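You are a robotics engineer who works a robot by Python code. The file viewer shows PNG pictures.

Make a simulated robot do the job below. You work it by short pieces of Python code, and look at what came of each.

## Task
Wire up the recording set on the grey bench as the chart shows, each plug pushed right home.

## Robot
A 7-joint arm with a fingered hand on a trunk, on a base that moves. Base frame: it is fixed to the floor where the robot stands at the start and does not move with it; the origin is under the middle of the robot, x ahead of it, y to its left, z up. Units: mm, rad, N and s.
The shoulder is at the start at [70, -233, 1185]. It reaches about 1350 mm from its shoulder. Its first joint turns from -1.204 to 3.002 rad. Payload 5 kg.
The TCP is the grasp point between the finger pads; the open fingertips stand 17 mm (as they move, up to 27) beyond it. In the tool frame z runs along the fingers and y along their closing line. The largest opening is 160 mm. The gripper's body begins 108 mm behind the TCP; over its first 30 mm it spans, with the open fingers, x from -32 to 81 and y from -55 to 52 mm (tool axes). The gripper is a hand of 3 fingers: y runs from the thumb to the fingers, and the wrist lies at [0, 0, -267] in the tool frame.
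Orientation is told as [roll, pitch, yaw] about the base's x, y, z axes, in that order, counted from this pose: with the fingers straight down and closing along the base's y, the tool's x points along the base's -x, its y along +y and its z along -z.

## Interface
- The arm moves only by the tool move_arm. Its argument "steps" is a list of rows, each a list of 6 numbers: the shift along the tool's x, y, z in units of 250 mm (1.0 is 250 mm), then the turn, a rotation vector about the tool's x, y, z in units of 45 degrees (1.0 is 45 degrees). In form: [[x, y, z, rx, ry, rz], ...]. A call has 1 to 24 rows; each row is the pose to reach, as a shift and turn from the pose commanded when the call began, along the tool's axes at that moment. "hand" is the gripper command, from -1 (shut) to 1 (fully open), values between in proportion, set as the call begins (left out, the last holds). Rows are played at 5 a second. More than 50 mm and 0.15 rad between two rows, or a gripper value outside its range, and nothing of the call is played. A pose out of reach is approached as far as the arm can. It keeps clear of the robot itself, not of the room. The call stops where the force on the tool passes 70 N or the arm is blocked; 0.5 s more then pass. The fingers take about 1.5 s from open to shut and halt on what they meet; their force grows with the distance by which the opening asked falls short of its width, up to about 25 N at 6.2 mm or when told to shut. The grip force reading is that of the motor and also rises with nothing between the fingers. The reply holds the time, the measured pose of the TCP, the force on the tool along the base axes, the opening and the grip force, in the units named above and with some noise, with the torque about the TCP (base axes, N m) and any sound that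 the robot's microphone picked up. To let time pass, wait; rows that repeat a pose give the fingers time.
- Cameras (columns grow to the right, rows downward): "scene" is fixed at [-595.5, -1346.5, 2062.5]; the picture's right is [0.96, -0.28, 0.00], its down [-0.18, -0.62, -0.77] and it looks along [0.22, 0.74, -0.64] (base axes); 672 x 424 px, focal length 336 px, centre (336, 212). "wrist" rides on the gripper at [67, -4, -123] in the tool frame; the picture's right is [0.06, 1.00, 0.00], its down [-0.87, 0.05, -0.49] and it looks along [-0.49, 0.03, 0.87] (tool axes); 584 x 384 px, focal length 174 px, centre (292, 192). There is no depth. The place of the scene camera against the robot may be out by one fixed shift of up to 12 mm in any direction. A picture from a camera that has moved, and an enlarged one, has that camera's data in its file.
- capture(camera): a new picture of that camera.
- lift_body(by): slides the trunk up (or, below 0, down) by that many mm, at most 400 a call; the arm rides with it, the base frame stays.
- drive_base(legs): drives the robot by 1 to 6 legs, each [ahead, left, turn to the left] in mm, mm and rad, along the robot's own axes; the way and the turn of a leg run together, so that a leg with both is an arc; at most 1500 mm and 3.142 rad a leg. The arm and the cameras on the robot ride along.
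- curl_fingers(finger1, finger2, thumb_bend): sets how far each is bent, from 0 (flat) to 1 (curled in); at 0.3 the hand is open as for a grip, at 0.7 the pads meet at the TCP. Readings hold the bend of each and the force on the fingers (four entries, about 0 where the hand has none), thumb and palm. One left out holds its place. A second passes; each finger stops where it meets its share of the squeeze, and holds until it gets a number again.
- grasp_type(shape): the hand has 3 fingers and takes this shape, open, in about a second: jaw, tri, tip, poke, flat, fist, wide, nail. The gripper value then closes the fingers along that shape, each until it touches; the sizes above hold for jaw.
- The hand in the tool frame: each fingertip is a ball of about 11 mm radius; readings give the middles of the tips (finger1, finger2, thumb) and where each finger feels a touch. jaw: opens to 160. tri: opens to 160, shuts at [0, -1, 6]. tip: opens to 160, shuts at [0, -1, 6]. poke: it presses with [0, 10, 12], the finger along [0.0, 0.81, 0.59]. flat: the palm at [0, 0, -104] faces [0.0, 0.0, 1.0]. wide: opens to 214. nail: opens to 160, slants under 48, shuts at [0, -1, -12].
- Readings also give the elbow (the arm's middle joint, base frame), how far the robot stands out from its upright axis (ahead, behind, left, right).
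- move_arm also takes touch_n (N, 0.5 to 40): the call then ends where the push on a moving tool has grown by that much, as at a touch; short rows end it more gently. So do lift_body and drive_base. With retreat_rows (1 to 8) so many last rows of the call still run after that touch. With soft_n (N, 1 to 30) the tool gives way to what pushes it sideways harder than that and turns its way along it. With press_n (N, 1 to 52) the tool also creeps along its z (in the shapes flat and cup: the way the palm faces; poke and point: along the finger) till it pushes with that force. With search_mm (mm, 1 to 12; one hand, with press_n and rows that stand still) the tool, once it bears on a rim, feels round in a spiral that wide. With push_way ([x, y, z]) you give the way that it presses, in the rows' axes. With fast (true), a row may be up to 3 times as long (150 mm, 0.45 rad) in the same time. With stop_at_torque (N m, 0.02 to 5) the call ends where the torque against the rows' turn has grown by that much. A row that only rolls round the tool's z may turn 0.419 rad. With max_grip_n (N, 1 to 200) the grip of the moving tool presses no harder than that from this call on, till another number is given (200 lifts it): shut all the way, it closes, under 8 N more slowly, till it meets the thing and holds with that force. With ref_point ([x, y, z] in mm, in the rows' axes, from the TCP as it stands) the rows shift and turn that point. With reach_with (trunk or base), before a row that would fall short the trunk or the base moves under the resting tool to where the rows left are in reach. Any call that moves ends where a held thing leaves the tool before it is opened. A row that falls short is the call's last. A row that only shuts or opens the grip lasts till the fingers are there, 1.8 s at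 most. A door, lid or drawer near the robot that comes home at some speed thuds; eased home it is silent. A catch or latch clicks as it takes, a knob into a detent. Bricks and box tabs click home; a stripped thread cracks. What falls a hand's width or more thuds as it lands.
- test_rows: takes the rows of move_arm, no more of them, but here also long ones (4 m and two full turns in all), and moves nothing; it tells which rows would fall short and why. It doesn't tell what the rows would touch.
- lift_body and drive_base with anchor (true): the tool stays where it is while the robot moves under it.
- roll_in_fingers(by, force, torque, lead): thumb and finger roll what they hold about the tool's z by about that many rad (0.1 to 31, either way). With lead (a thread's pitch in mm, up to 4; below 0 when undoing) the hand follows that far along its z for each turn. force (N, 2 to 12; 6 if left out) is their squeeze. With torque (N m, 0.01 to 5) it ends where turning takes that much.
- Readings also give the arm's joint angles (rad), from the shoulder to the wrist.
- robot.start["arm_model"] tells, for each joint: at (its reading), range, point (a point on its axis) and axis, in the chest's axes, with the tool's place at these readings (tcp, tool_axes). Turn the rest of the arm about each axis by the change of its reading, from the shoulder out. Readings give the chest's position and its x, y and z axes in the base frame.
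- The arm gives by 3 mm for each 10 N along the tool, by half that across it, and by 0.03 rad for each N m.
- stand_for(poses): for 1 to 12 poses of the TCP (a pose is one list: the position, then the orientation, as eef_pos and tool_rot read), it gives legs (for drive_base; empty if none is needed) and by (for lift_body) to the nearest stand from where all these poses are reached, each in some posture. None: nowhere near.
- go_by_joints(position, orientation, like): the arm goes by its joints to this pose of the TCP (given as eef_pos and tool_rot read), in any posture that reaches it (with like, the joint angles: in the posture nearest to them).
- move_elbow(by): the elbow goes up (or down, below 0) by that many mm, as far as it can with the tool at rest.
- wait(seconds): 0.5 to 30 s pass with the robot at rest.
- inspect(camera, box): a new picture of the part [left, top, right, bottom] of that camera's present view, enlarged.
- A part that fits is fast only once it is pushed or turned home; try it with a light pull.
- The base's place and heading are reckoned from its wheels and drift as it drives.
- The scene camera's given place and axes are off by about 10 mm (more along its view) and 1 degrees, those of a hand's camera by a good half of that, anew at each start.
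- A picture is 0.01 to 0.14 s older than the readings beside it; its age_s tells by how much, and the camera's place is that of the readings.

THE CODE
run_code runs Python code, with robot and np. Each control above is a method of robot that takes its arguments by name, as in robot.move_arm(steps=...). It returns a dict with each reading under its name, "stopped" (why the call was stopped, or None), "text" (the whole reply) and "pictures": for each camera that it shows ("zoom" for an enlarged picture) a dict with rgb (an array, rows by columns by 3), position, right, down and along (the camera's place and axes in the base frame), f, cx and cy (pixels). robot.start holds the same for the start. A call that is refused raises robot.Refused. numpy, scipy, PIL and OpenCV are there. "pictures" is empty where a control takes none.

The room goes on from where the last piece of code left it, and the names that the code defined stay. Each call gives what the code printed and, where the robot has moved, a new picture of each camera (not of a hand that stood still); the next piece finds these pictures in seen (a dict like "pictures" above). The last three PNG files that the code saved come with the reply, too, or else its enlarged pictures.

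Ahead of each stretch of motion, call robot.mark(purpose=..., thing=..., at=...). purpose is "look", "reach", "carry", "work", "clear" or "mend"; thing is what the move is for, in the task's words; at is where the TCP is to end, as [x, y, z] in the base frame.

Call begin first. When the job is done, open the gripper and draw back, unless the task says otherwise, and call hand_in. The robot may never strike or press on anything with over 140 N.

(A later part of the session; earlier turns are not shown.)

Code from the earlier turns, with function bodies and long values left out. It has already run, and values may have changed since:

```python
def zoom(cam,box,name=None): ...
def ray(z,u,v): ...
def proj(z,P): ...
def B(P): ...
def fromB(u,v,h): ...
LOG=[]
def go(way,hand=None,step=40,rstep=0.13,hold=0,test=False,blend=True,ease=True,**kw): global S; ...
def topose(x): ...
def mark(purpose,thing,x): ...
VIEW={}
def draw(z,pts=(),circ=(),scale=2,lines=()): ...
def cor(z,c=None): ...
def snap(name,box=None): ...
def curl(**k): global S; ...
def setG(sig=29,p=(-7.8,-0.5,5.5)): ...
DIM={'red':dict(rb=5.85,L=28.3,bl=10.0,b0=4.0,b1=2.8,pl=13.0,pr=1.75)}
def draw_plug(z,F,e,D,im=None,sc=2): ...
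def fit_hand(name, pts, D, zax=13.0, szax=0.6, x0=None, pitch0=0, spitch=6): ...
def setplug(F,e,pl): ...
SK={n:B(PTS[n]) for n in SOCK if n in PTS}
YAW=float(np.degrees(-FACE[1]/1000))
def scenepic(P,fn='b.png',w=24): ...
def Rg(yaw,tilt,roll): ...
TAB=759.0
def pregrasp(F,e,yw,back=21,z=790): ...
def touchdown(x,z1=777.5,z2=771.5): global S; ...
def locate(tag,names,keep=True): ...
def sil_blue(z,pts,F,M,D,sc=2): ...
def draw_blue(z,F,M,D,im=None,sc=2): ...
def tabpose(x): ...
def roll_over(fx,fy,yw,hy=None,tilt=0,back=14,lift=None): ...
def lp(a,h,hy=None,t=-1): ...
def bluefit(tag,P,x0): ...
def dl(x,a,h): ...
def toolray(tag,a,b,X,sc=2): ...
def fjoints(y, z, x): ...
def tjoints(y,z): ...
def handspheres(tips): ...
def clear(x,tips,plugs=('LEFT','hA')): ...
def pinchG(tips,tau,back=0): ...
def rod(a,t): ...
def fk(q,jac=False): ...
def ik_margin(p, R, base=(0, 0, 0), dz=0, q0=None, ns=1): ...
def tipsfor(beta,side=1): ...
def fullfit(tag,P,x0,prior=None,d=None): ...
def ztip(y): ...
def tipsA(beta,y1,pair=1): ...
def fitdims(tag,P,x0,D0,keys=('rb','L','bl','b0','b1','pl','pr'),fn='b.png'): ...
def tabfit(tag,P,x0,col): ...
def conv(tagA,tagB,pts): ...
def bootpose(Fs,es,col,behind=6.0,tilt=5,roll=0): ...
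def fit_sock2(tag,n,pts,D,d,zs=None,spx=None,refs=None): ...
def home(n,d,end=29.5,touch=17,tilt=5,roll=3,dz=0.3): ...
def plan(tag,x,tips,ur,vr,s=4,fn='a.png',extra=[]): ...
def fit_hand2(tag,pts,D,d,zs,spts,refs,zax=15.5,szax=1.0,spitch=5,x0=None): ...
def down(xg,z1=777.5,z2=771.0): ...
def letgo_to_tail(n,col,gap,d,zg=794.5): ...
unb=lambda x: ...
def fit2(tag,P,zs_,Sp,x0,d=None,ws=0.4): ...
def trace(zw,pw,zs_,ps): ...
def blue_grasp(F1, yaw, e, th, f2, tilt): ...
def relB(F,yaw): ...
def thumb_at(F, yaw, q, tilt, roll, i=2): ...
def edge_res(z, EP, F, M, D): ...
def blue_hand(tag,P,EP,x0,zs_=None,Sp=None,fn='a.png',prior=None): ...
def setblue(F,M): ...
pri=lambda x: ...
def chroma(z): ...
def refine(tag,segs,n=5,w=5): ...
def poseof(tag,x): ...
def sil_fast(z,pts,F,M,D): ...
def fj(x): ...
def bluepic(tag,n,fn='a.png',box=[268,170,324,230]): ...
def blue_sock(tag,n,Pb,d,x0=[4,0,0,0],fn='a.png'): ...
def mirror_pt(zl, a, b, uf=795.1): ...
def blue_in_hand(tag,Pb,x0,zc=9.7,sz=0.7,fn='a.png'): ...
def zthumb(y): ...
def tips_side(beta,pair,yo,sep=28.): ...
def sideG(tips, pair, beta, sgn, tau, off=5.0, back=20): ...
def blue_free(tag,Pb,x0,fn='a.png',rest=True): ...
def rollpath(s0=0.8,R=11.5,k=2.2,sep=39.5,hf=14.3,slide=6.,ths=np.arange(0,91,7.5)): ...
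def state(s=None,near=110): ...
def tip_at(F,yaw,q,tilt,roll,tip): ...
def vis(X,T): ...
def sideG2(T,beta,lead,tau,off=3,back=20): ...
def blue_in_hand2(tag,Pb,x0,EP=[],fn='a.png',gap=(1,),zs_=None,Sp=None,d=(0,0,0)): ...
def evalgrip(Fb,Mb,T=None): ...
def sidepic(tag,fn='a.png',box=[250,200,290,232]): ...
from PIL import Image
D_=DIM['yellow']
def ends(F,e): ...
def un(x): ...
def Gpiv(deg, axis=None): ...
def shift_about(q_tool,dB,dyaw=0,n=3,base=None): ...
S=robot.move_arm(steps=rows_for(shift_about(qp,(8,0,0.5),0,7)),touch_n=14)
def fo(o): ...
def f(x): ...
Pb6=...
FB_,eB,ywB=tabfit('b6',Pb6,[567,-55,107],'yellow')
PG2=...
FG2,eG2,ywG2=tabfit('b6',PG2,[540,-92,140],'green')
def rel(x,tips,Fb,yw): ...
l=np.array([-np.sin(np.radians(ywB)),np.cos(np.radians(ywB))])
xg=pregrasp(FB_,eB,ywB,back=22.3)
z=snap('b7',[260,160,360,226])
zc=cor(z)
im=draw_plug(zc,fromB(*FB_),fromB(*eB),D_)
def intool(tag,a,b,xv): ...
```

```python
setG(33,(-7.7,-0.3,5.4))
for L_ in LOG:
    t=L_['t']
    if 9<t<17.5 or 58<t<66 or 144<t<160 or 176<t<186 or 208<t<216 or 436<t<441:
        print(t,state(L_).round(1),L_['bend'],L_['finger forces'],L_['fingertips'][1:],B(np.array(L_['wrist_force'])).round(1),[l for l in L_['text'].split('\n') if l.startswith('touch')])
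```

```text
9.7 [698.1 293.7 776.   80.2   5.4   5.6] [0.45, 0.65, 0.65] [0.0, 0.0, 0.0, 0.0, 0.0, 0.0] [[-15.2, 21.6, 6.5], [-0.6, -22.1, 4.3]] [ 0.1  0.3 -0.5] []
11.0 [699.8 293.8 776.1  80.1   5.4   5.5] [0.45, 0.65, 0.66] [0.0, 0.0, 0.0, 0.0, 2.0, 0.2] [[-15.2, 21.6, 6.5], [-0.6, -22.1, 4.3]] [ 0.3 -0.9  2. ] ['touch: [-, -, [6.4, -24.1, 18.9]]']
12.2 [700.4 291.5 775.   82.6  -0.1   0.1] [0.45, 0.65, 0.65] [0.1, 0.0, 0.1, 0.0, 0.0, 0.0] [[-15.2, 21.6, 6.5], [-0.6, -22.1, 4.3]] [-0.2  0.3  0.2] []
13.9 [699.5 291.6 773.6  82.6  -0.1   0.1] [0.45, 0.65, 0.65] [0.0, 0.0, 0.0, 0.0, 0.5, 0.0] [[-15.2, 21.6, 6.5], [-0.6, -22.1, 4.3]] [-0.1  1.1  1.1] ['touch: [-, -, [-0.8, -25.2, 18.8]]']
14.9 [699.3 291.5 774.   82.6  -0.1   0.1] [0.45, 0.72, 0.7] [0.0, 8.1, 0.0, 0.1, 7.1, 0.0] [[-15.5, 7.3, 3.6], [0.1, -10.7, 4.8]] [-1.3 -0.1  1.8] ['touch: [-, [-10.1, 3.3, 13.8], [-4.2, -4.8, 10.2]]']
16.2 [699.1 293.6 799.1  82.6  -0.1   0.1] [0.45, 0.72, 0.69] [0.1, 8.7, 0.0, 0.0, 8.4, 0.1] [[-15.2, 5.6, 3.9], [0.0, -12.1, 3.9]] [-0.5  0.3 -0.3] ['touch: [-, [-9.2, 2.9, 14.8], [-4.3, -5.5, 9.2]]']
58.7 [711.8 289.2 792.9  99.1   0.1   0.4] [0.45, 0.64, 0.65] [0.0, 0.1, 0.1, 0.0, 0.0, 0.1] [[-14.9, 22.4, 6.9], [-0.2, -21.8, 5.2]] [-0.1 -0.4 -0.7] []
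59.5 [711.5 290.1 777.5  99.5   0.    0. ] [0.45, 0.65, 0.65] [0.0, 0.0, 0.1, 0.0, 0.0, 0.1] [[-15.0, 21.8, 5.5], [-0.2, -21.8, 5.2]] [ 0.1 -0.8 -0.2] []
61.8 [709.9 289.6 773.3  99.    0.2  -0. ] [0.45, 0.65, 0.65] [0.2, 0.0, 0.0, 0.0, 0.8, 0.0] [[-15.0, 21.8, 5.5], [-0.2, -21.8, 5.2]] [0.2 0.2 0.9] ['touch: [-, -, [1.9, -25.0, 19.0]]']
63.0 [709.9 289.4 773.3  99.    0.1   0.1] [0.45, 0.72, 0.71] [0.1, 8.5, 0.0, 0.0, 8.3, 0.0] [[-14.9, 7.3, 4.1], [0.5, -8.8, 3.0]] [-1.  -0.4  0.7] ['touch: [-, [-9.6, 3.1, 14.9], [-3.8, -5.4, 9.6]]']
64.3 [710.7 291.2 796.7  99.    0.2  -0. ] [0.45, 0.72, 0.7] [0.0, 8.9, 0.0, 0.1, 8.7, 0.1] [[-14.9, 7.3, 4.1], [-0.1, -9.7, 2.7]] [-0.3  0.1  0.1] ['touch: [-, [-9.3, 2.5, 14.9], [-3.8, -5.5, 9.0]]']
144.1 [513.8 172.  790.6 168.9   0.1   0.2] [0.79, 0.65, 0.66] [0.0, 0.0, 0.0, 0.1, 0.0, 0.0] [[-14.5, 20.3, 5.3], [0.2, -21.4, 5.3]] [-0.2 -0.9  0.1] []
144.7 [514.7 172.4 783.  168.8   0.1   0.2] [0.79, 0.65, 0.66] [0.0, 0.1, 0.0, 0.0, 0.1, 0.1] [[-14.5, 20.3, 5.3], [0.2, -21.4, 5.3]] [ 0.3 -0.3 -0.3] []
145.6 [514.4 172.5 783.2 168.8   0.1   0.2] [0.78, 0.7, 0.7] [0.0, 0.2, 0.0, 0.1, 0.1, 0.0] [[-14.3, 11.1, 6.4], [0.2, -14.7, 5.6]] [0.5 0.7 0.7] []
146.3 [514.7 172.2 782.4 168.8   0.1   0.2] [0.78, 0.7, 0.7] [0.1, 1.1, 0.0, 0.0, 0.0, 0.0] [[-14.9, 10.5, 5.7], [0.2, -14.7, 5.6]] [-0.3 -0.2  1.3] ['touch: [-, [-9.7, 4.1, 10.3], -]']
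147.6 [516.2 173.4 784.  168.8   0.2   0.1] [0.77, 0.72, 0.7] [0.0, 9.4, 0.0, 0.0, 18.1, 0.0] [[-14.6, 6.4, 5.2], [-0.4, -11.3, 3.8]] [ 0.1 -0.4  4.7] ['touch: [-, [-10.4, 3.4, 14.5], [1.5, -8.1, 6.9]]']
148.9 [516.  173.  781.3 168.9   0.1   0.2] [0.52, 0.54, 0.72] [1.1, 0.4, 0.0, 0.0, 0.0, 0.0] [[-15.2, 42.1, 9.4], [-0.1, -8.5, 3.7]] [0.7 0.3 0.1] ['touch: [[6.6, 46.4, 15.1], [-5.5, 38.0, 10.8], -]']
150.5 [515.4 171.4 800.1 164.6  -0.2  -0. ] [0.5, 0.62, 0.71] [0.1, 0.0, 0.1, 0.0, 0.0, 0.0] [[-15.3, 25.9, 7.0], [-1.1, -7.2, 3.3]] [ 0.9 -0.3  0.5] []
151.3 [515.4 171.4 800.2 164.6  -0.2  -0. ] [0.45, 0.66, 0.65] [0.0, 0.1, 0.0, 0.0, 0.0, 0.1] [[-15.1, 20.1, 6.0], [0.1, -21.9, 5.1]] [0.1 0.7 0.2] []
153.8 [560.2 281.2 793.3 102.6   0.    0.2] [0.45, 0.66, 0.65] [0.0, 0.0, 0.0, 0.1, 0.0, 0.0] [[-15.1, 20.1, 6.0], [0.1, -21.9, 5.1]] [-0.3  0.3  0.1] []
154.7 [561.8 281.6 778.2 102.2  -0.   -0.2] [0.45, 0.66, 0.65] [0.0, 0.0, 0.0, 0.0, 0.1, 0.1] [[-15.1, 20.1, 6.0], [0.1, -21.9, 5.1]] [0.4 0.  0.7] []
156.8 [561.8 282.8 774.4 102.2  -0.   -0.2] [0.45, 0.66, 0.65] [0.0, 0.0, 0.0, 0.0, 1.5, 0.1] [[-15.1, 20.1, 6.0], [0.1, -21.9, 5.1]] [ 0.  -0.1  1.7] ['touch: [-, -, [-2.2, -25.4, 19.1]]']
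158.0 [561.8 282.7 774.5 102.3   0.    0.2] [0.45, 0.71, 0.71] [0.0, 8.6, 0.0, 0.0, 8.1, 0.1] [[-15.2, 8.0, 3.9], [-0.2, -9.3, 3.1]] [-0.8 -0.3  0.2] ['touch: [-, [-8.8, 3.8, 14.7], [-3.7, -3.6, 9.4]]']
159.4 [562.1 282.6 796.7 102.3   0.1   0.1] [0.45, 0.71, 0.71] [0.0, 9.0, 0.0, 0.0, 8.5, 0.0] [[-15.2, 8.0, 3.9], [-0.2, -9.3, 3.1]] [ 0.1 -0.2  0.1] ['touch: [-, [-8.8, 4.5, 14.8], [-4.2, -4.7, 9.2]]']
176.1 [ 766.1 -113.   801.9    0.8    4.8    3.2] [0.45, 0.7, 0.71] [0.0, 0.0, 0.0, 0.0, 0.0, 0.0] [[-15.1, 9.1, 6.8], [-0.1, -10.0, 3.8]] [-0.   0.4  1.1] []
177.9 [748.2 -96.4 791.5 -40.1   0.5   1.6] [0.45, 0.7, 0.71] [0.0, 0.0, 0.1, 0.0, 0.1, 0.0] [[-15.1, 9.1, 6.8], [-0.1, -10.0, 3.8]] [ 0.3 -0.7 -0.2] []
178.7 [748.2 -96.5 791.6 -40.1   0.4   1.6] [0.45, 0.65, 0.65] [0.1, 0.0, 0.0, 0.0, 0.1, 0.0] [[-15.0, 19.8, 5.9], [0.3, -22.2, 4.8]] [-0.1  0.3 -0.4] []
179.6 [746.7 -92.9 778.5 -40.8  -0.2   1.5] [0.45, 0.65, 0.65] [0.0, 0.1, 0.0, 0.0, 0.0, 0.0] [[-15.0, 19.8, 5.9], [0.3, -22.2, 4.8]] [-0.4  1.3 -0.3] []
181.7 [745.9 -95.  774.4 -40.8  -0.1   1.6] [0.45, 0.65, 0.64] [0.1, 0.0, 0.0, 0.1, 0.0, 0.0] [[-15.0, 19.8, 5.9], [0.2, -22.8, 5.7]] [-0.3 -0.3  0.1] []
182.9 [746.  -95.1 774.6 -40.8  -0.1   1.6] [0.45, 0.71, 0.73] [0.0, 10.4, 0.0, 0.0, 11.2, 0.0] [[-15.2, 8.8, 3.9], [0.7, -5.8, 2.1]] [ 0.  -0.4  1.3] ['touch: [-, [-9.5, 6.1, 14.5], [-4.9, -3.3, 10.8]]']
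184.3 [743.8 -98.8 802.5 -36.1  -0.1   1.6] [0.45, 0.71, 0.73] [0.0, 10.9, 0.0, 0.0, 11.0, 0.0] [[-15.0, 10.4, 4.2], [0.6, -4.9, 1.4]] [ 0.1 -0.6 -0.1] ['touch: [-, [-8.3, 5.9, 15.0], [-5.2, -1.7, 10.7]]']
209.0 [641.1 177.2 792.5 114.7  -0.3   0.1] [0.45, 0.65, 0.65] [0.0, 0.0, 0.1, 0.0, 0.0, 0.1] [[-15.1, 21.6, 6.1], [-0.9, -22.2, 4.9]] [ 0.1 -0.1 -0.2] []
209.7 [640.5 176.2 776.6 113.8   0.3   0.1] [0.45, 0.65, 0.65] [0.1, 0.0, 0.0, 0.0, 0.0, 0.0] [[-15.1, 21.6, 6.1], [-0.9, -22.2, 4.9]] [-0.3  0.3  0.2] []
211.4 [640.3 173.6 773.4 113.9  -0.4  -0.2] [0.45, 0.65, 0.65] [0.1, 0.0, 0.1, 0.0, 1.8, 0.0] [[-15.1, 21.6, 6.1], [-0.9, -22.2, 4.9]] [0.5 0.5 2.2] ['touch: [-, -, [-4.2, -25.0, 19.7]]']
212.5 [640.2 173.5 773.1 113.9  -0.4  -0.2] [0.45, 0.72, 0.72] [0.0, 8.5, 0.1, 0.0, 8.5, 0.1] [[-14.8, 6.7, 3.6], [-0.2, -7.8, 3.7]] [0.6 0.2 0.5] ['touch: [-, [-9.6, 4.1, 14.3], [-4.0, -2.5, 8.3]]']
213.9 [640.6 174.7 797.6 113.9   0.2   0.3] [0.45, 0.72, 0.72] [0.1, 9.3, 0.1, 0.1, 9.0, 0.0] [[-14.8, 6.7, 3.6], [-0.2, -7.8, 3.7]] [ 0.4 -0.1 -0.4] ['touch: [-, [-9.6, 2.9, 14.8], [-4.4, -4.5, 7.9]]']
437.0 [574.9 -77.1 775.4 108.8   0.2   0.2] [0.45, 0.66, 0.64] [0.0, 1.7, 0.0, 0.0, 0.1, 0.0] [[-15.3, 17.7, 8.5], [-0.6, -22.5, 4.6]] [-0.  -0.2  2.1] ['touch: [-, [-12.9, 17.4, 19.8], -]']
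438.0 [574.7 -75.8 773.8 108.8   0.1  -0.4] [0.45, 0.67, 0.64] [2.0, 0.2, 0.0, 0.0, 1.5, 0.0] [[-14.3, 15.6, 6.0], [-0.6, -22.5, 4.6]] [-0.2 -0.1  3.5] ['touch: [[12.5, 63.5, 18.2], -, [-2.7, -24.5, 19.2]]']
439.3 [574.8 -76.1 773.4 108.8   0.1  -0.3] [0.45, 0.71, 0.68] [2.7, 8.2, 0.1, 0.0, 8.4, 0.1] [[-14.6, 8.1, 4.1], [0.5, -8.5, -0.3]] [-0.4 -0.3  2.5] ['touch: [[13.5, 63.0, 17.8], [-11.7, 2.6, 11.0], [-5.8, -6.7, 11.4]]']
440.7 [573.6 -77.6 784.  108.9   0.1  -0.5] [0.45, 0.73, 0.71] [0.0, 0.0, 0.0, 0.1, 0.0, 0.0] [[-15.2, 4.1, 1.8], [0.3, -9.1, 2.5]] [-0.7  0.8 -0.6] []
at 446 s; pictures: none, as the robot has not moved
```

```python
Pb7={'body':[(555,263),(575,258),(681,345),(678,362),(620,435),(550,520),(485,603),(460,618),(425,610),(380,572)],'boot':[(676,183),(640,220),(598,265),(733,226),(700,275),(672,322)],'pin':[(345,618),(350,642),(375,652),(400,637)]}
FB_,eB,ywB=tabfit('b7',Pb7,[568,-56,105],'yellow')
setG(33,(-7.7,-0.3,5.4));x=state();print(x)
xg=pregrasp(FB_,eB,ywB,back=23.0);print(xg)
mark('mend','yellow plug',xg[:2]+[774]+xg[3:])
go([[x[0]-1,x[1]-0.5,x[2]+11,x[3],0,8],[xg[0],xg[1],786,xg[3],0,0]],step=7,rstep=0.08)
curl(finger2=0.655,thumb_bend=0.65)
print(relB(fromB(*FB_),ywB))
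touchdown(xg,778,772.6)
z=snap('b8',[255,160,355,226]);zc=cor(z);im=draw_plug(zc,fromB(*FB_),fromB(*eB),D_);Image.fromarray(im).save('a.png')
print(relB(fromB(*FB_),ywB))
```

```text
b7 yellow [568.56 -55.09 106.11] res [ 0.24  0.12 -0.06 -0.05  0.04  0.01  0.18  0.17  0.11 -0.12  0.   -0.1
 -0.32  0.09 -0.15 -0.15 -0.17  0.06 -0.11 -0.28]
[584.84 -67.16 769.46 102.53  -0.81  12.96]
[np.float64(574.9448202388528), np.float64(-77.18466192987972), 790, np.float64(106.10710800227558), 0, 0]
t 447.6 | state [575.48 -77.71 785.67 106.13   0.36   0.11] | F [-0.6  -0.09 -1.1 ] T [ 0.05 -0.    0.01] | ff [0.0, 0.0, 0.1, 0.1, 0.1, 0.0] tips [[14.8, 60.1, 6.9], [-15.6, 36.0, 6.5], [0.0, -1.8, -1.4]] bend [0.45, 0.57, 0.74]
t 448.4 | state [575.4  -77.49 785.32 106.11   0.37   0.17] | F [-0.25  0.44 -0.3 ] T [-0.01 -0.03 -0.02] | ff [0.1, 0.0, 0.0, 0.1, 0.0, 0.0] tips [[14.8, 60.1, 6.9], [-14.8, 21.2, 6.4], [-0.1, -22.6, 4.9]] bend [0.45, 0.65, 0.65]
   > mean force: [-0.32, -0.07, 0.19]
[[-75.2  38.1  24.6]
 [-29.2  21.5  25.4]
 [-17.6 -23.2  26.8]]
t 450.4 | state [575.03 -75.27 773.6  106.09  -0.25  -0.04] | F [0.67 0.54 1.2 ] T [ 0.01  0.   -0.01] | ff [0.0, 0.6, 0.1, 0.0, 0.0, 0.0] tips [[14.8, 60.1, 6.9], [-15.1, 19.9, 5.8], [-0.1, -22.6, 4.9]] bend [0.45, 0.65, 0.65]
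   > touch: [-, [-15.3, 32.9, 8.8], -]
[[-72.9  37.8  13.3]
 [-26.   20.4  14.2]
 [-15.4 -23.5  15.1]]
at 450 s; pictures: scene, wrist, a.png
```

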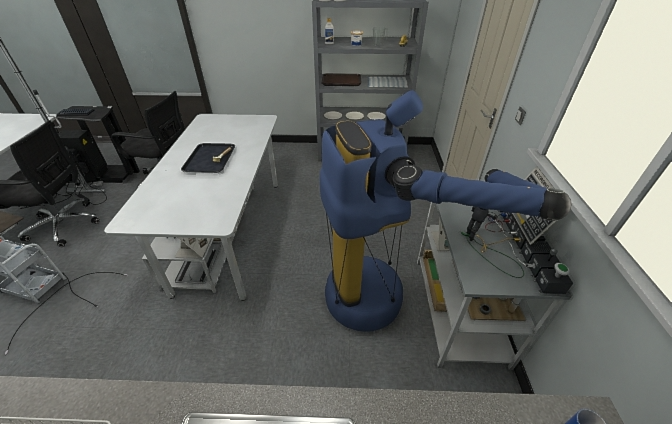

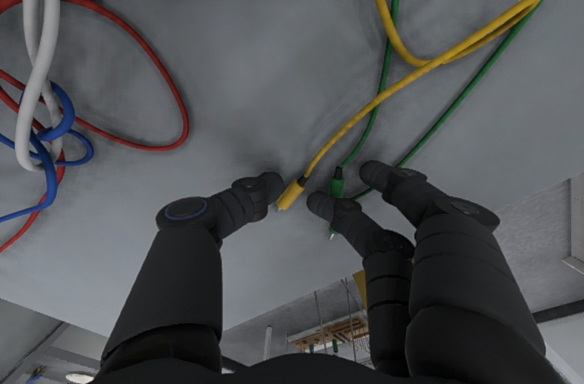

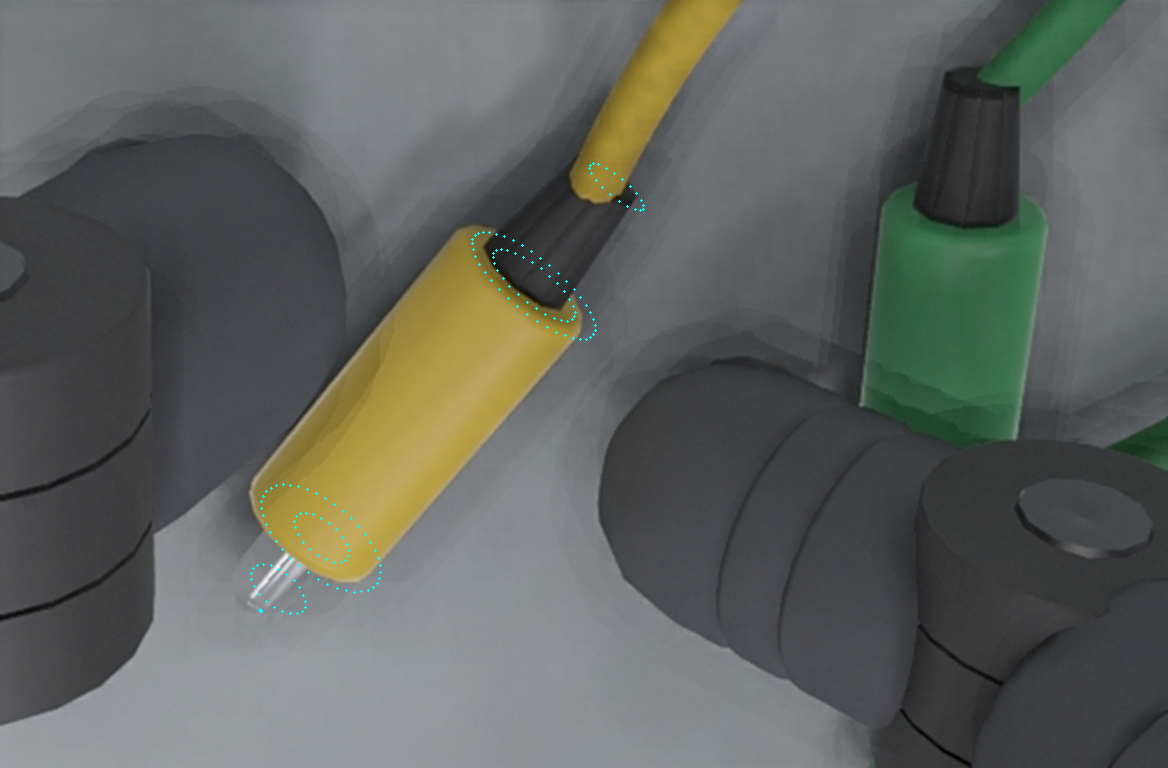

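```python
x=state();go([[x[0]+0.7,x[1]-1.8,x[2]-0.2,x[3],0,0]],step=2,ease=False)
print(relB(fromB(*FB_),ywB))
z=snap('b9',[255,160,355,226]);zc=cor(z);im=draw_plug(zc,fromB(*FB_),fromB(*eB),D_);Image.fromarray(im).save('a.png')
if S['finger forces'][4]<1.3 and state()[2]<775:
    curl(finger2=0.73,thumb_bend=0.73)
    z=snap('b10',[255,165,340,222]);Image.fromarray(draw(z)).save('b.png')
```

```text
t 451.1 | state [574.56 -78.42 773.39 106.09   0.4   -0.05] | F [0.35 0.54 1.5 ] T [0.01 0.07 0.01] | ff [0.1, 0.4, 0.0, 0.1, 0.1, 0.0] tips [[14.8, 60.1, 6.9], [-15.1, 21.0, 6.7], [-0.1, -22.6, 4.9]] bend [0.45, 0.65, 0.65]
   > touch: [-, [-11.9, 27.1, 13.1], -]
[[-75.8  39.1  12.5]
 [-29.5  22.6  13. ]
 [-18.3 -22.1  15. ]]
t 452.3 | state [574.48 -78.66 773.47 106.1    0.4   -0.07] | F [-0.32 -0.63  1.8 ] T [ 0.01  0.01 -0.02] | ff [0.1, 10.2, 0.1, 0.0, 10.3, 0.0] tips [[14.8, 60.1, 6.9], [-15.4, 8.2, 5.1], [0.1, -7.1, 1.5]] bend [0.45, 0.71, 0.72]
   > mean force: [-0.26, 0.03, 0.79]
   > touch: [-, [-9.0, 4.8, 14.1], [-4.3, -2.9, 9.1]]
at 452 s; pictures: scene, wrist, a.png, b.png
```

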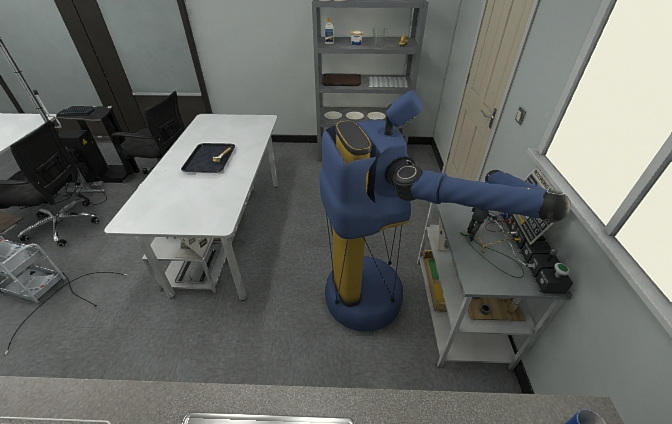

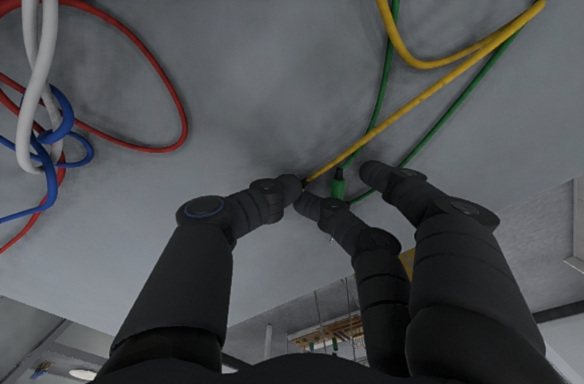

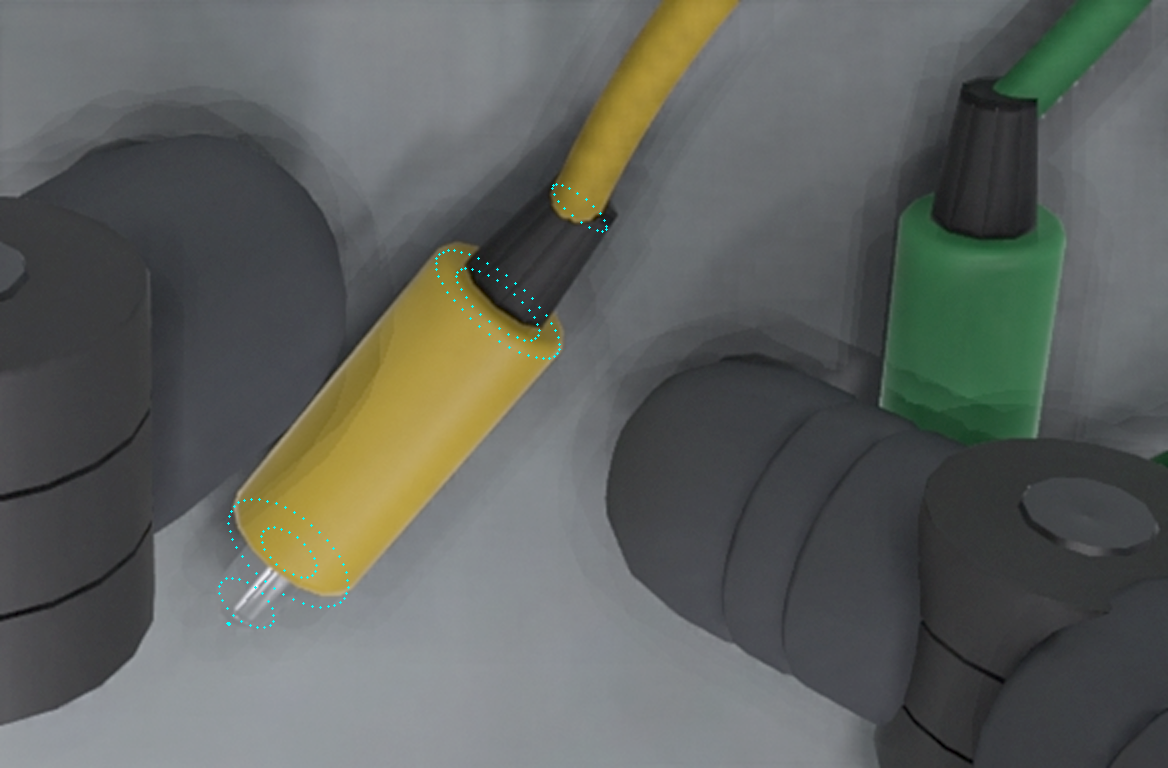

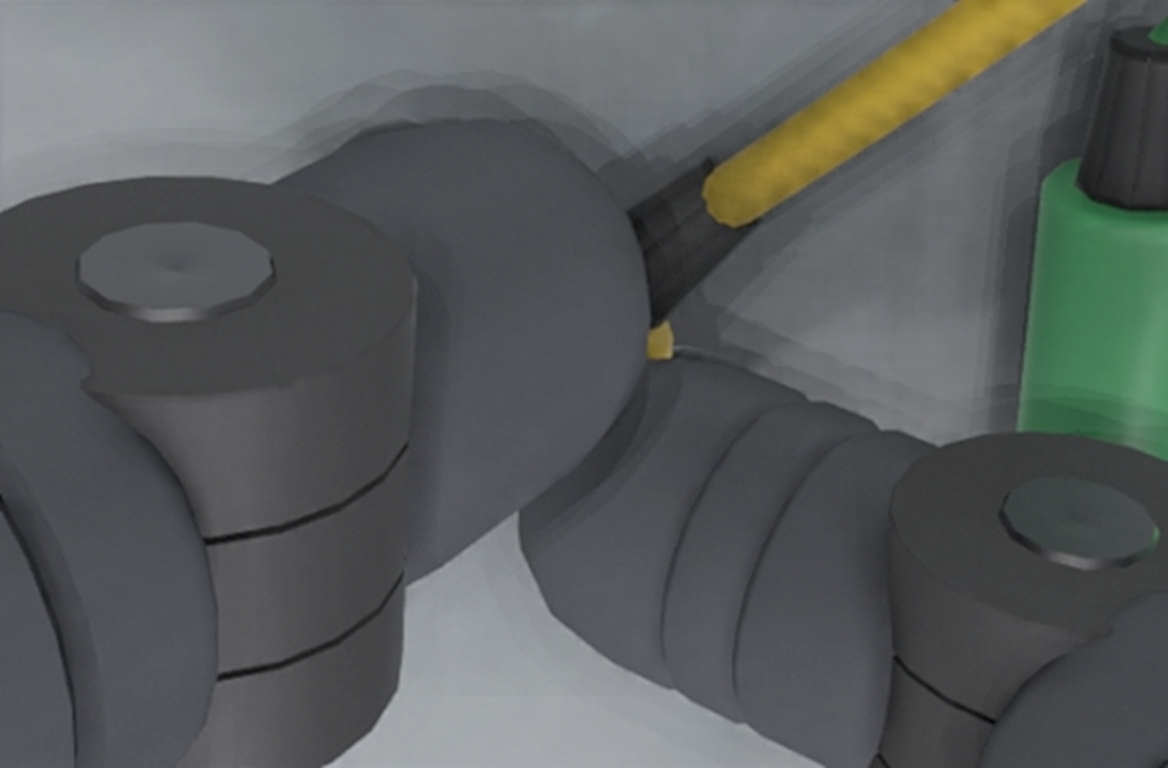

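```python
k=SK['POW'];mark('carry','yellow plug',[k[0]-30,k[1],811,0,0,0])
x=state();go([[x[0],x[1],x[2]+24,x[3],0,0]],step=8)
z=snap('b11',[290,168,320,196]);Image.fromarray(draw(z)).save('a.png');print(z['rgb'].shape)
z=snap('b12',[255,165,340,222]);Image.fromarray(draw(z)).save('b.png')
```

```text
t 453.6 | state [575.73 -80.26 797.28 106.16  -0.03   0.02] | F [-0.03  0.73 -0.7 ] T [-0.01  0.01  0.  ] | ff [0.0, 10.7, 0.1, 0.1, 9.8, 0.0] tips [[14.8, 60.1, 6.9], [-15.4, 8.2, 5.1], [0.1, -7.0, 2.5]] bend [0.45, 0.71, 0.72]
   > touch: [-, [-8.8, 5.4, 15.6], [-4.1, -2.0, 8.2]]
(384, 584, 3)
at 454 s; pictures: scene, wrist, a.png, b.png
```

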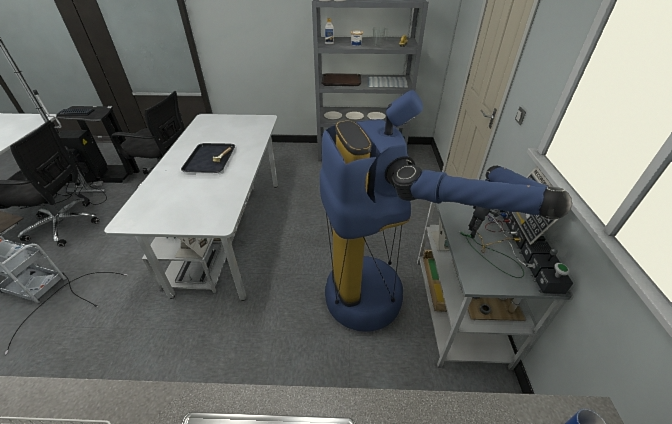

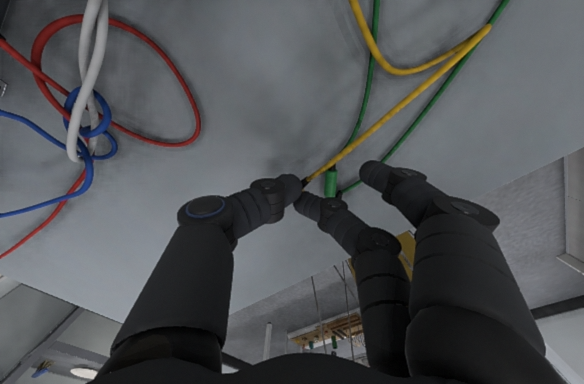

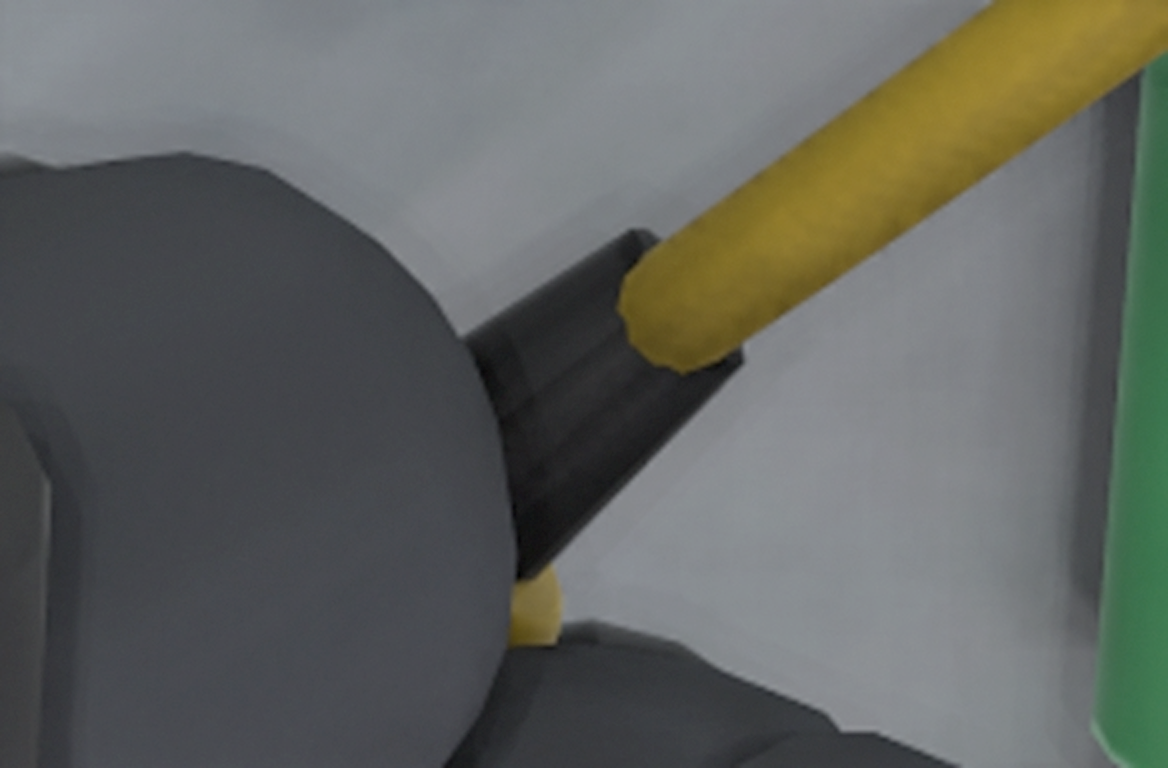

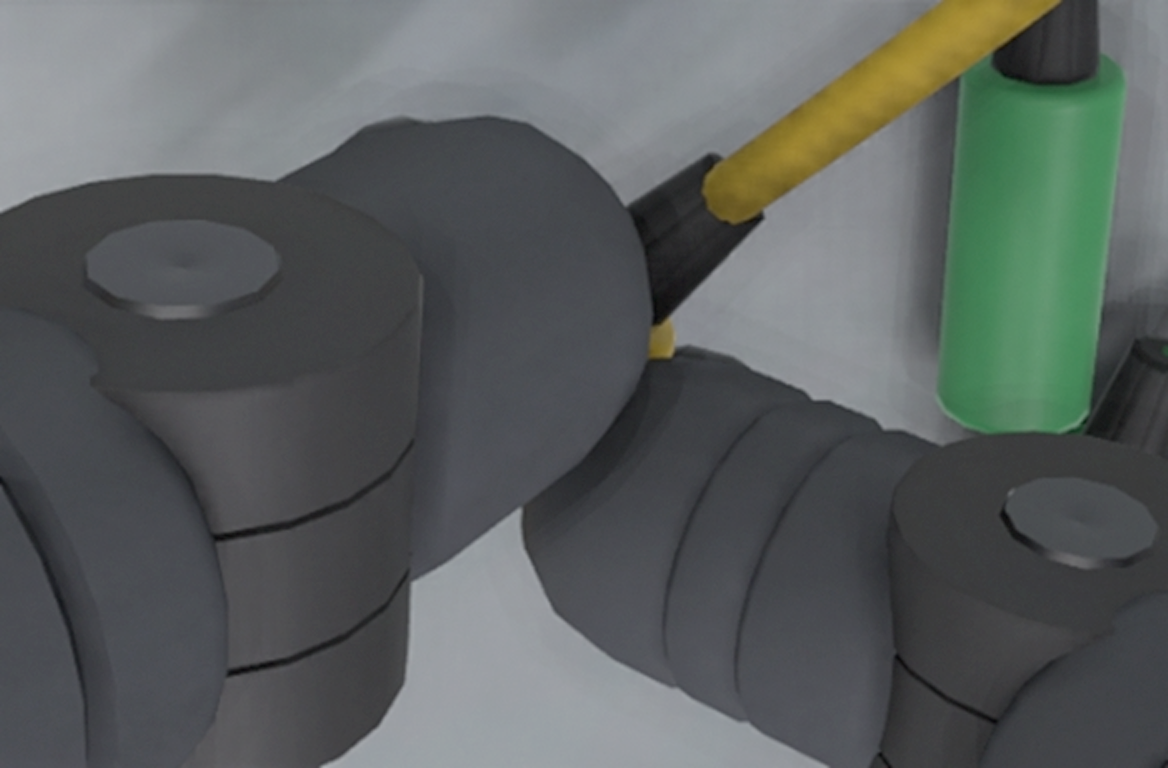

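```python
P11={'boot':[(634,230),(560,277),(475,333),(744,362),(690,415),(620,484),(545,565),(650,232)],'body':[(551,570),(562,598),(560,635)]}
Fh,eh,im=fit_hand('b11',P11,D_,zax=14.4,szax=0.3,pitch0=0.5,spitch=1,x0=[-25,-15,15,41,0]);Image.fromarray(im).save('a.png')
setplug(Fh,eh,9.0);x=state();print(x)
for du in (-9,0,3.5):
    print(du,clear([k[0]+du,k[1],k[2],YAW-2,2.5,0],S['fingertips'],plugs=('hP','MIC')))
w=[[x[0]+3,x[1]-8,835,x[3]-6,0,0],[640,-165,875,55,0,0],[735,-238,855,12,1,0],[778,-251,828,0,2,0],[k[0]-8,k[1],k[2]+3,YAW-2,2.5,0]]
go(w,step=28,rstep=0.13,test=True)
```

```text
front [-23.8  -15.87  14.08] skew,pitch [44.13  0.73] sd [0.52 0.32 0.43 1.02 0.9 ] tip [-30.25 -22.14  13.97] res [ 0.14  0.1   0.    0.16  0.07 -0.04 -0.    0.   -0.11 -0.    0.12]
finger2 behind front 22.672655096751875 thumb 23.1810800296493 axis dist [np.float64(14.717437651030735), np.float64(15.699122763552705)]
G tip [-30.25 -22.14  13.97] skew 44.130737811876116 pitch 0.7266150981068044
[572.95 -49.   788.7   95.03   0.69   0.01]
-9 {'table': (35.6, 'f10'), 'box': (8.7, 'th1'), 'hP': (45.8, 'f20'), 'MIC': (54.6, 'th1'), 'chart': (48.5, 'f21')}
0 {'table': (35.6, 'f10'), 'box': (1.7, 'th1'), 'hP': (44.9, 'f21'), 'MIC': (54.6, 'th1'), 'chart': (40.1, 'f21')}
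3.5 {'table': (35.6, 'f10'), 'box': (-1.1, 'th1'), 'hP': (44.8, 'f20'), 'MIC': (54.6, 'th1'), 'chart': (36.8, 'f21')}
16 every row is in reach
fingertips at the last pose, as now bent (base frame): [[595.0, -428.0, 809.0], [643.0, -463.0, 813.0], [635.0, -483.0, 815.0]]
at 454 s; pictures: scene, wrist, a.png
```

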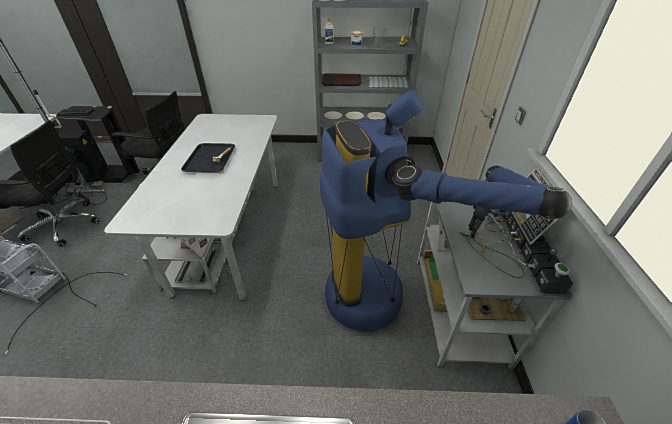

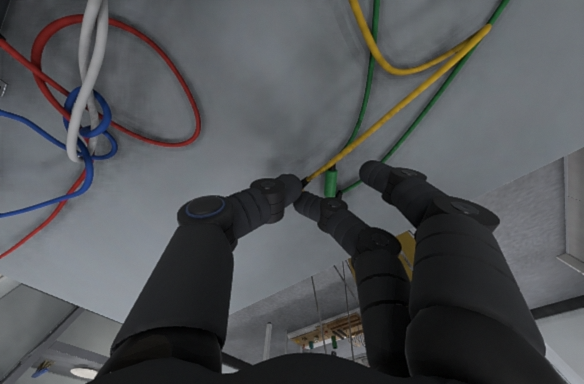

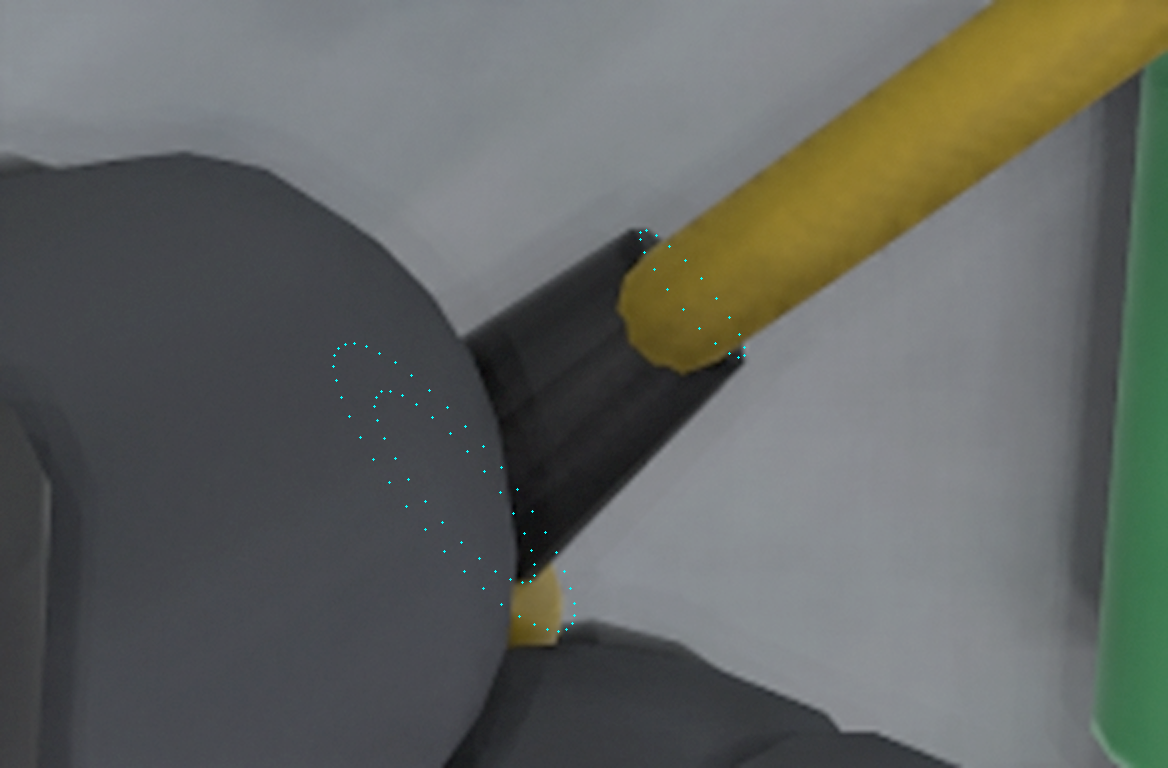

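```python
for rl in (0,-8,-14,-20):print(rl,clear([k[0]+3.5,k[1],k[2],YAW-2,2.5,rl],S['fingertips'],plugs=('hP','MIC')))
w=[[x[0]+3,x[1]-8,835,x[3]-6,0,0],[640,-165,875,55,0,-3],[735,-238,855,12,1,-9],[778,-251,828,0,2,-13],[k[0]-8,k[1],k[2]+2,YAW-2,2.5,-14]]
go(w,step=28,rstep=0.13,hold=2)
d=locate('b13',['hP','POW','MIC'],keep=False)
z=snap('b14',[290,168,320,196]);zc=cor(z);p,R=zc['pose'];Image.fromarray(draw_plug(zc,p+R@Fh,R@eh,D_)).save('a.png')
c=proj(robot.start['pictures']['scene'],fromB(770,-260,800))
zs=zoom('scene',[int(c[0]-14),int(c[1]-15),int(c[0]+16),int(c[1]+15)])
Image.fromarray(draw_plug(zs,p+R@Fh+fromB(*d),R@eh,D_,im=draw(zs,pts=[fromB(*SK[n]) for n in ('hP','POW','MIC')]))).save('b.png')
for n in ('hP','POW','MIC'):print(n,proj(zs,fromB(*SK[n]))*2)
```

```text
0 {'table': (35.6, 'f10'), 'box': (-1.1, 'th1'), 'hP': (44.8, 'f20'), 'MIC': (54.6, 'th1'), 'chart': (36.8, 'f21')}
-8 {'table': (31.7, 'f10'), 'box': (1.6, 'th1'), 'hP': (39.3, 'f21'), 'MIC': (62.8, 'th1'), 'chart': (34.8, 'f21')}
-14 {'table': (28.8, 'f10'), 'box': (2.3, 'th1'), 'hP': (34.2, 'f21'), 'MIC': (67.0, 'th0'), 'chart': (17.5, 'palm')}
-20 {'table': (25.9, 'f10'), 'box': (2.8, 'th1'), 'hP': (28.7, 'f21'), 'MIC': (69.3, 'th0'), 'chart': (16.4, 'palm')}
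t 457.5 | state [ 787.83 -250.28  803.8    -1.77    2.61  -14.16] | F [-1.68 -0.03 -0.9 ] T [-0.    0.01  0.01] | ff [0.1, 10.3, 0.0, 0.0, 9.6, 0.1] tips [[14.8, 60.1, 6.9], [-15.4, 8.2, 5.1], [0.1, -7.0, 2.5]] bend [0.45, 0.71, 0.72]
   > mean force: [0.0, -0.18, -0.33]
   > touch: [-, [-9.2, 5.2, 15.1], [-3.4, -1.4, 8.5]]
   hP offset v,z [ 1.76 -1.29] cover 0.72
   MIC offset v,z [ 0.01 -1.36] cover 0.83
pose correction [ 0.77 -0.68  0.01] res(sig) [-0.33 -0.2  -0.19  0.17] => ref [ 788.6  -250.96  803.81]
hP [599.13  63.01]
POW [794.69 414.  ]
MIC [1014.6   809.73]
at 457 s; pictures: scene, wrist, a.png, b.png
```

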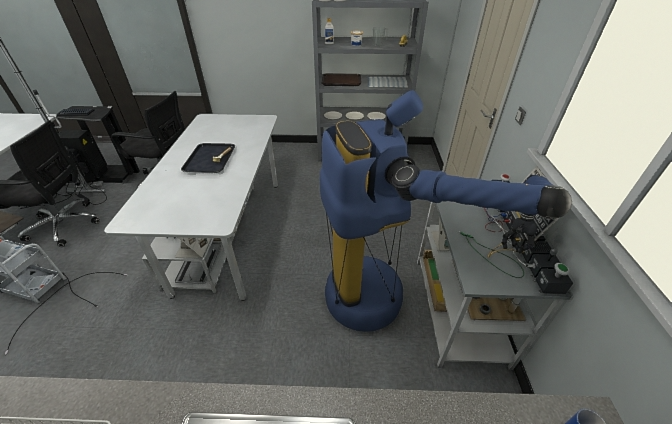

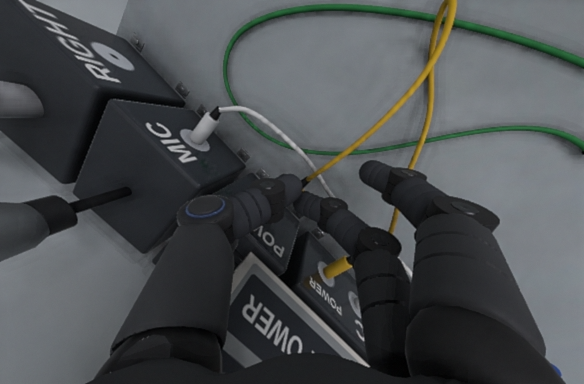

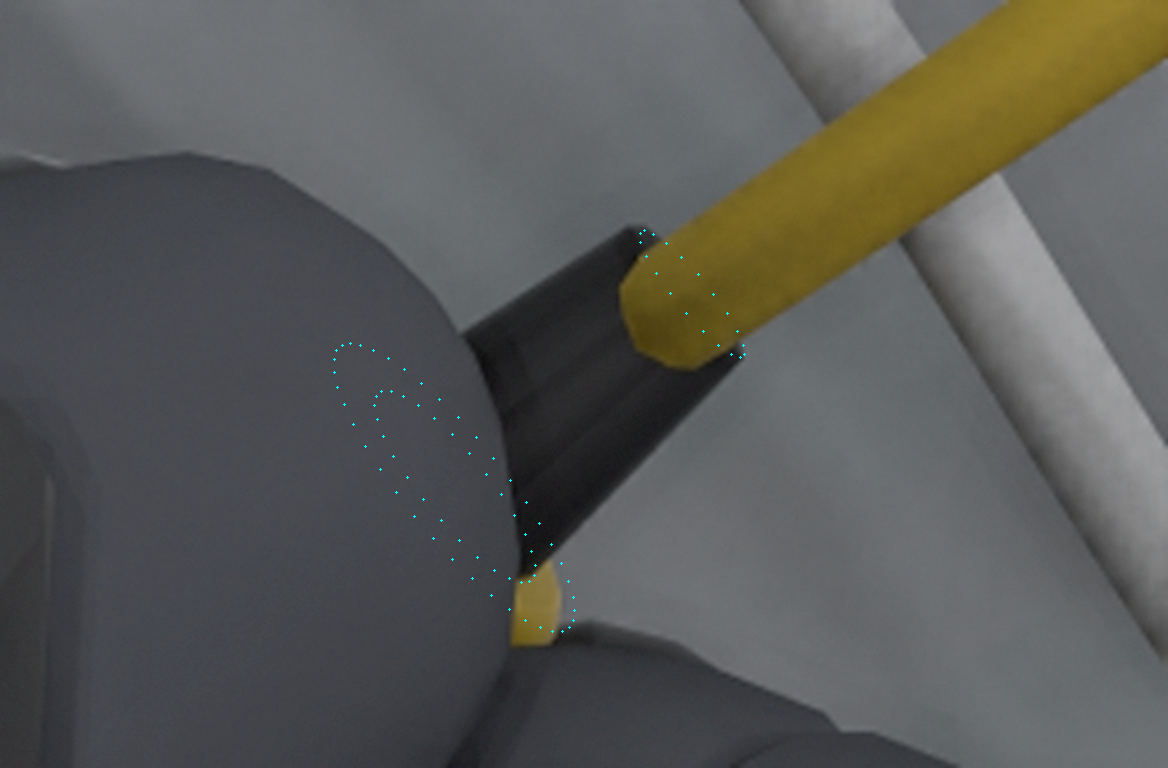

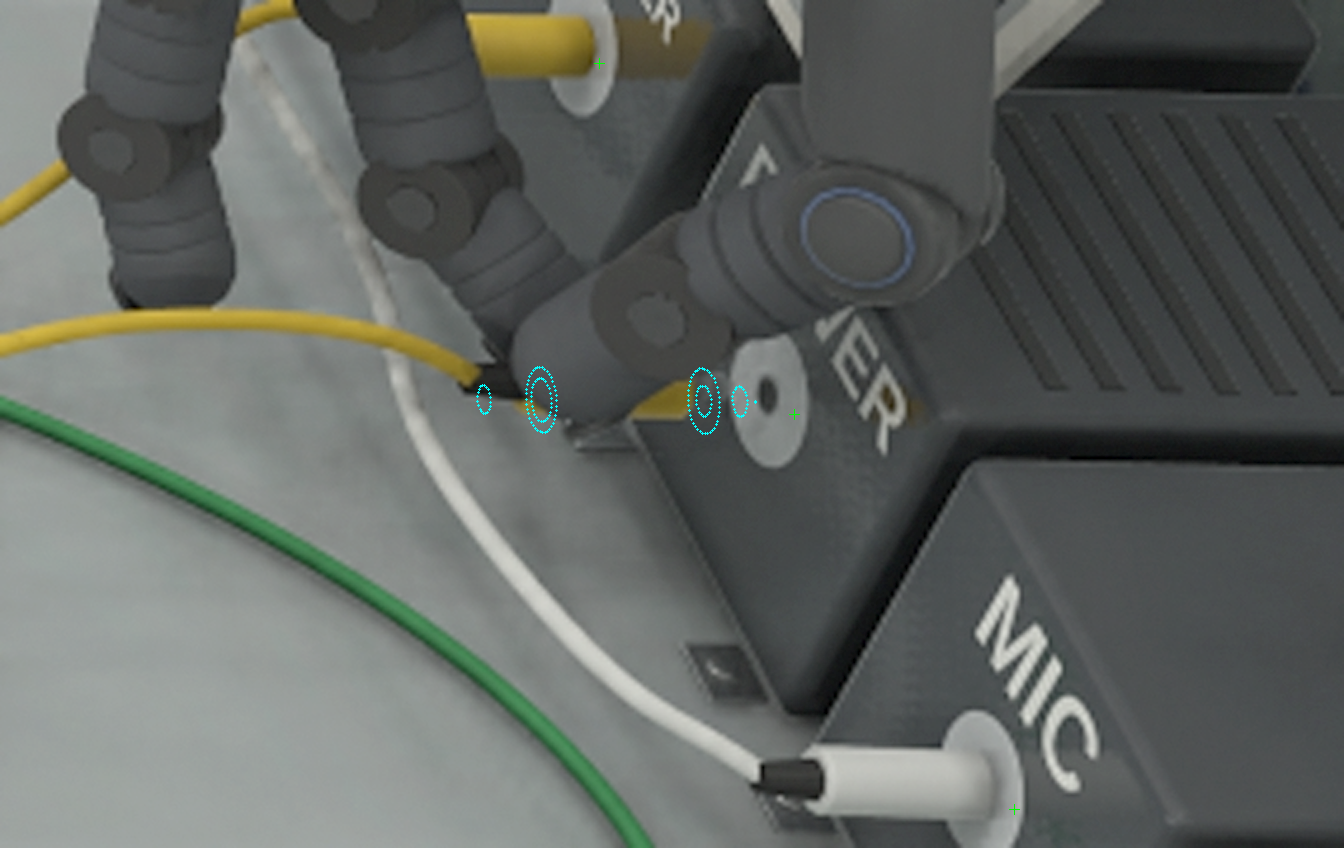

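```python
c=proj(robot.start['pictures']['scene'],fromB(775,-252,802))
zs=zoom('scene',[int(c[0]-10),int(c[1]-7),int(c[0]+9),int(c[1]+5)])
Image.fromarray(draw(zs)).save('b.png');print(proj(zs,fromB(*SK['POW']))*2,zs['f'])
```

```text
[826.82 476.76] 5369.1
at 457 s; pictures: b.png
```

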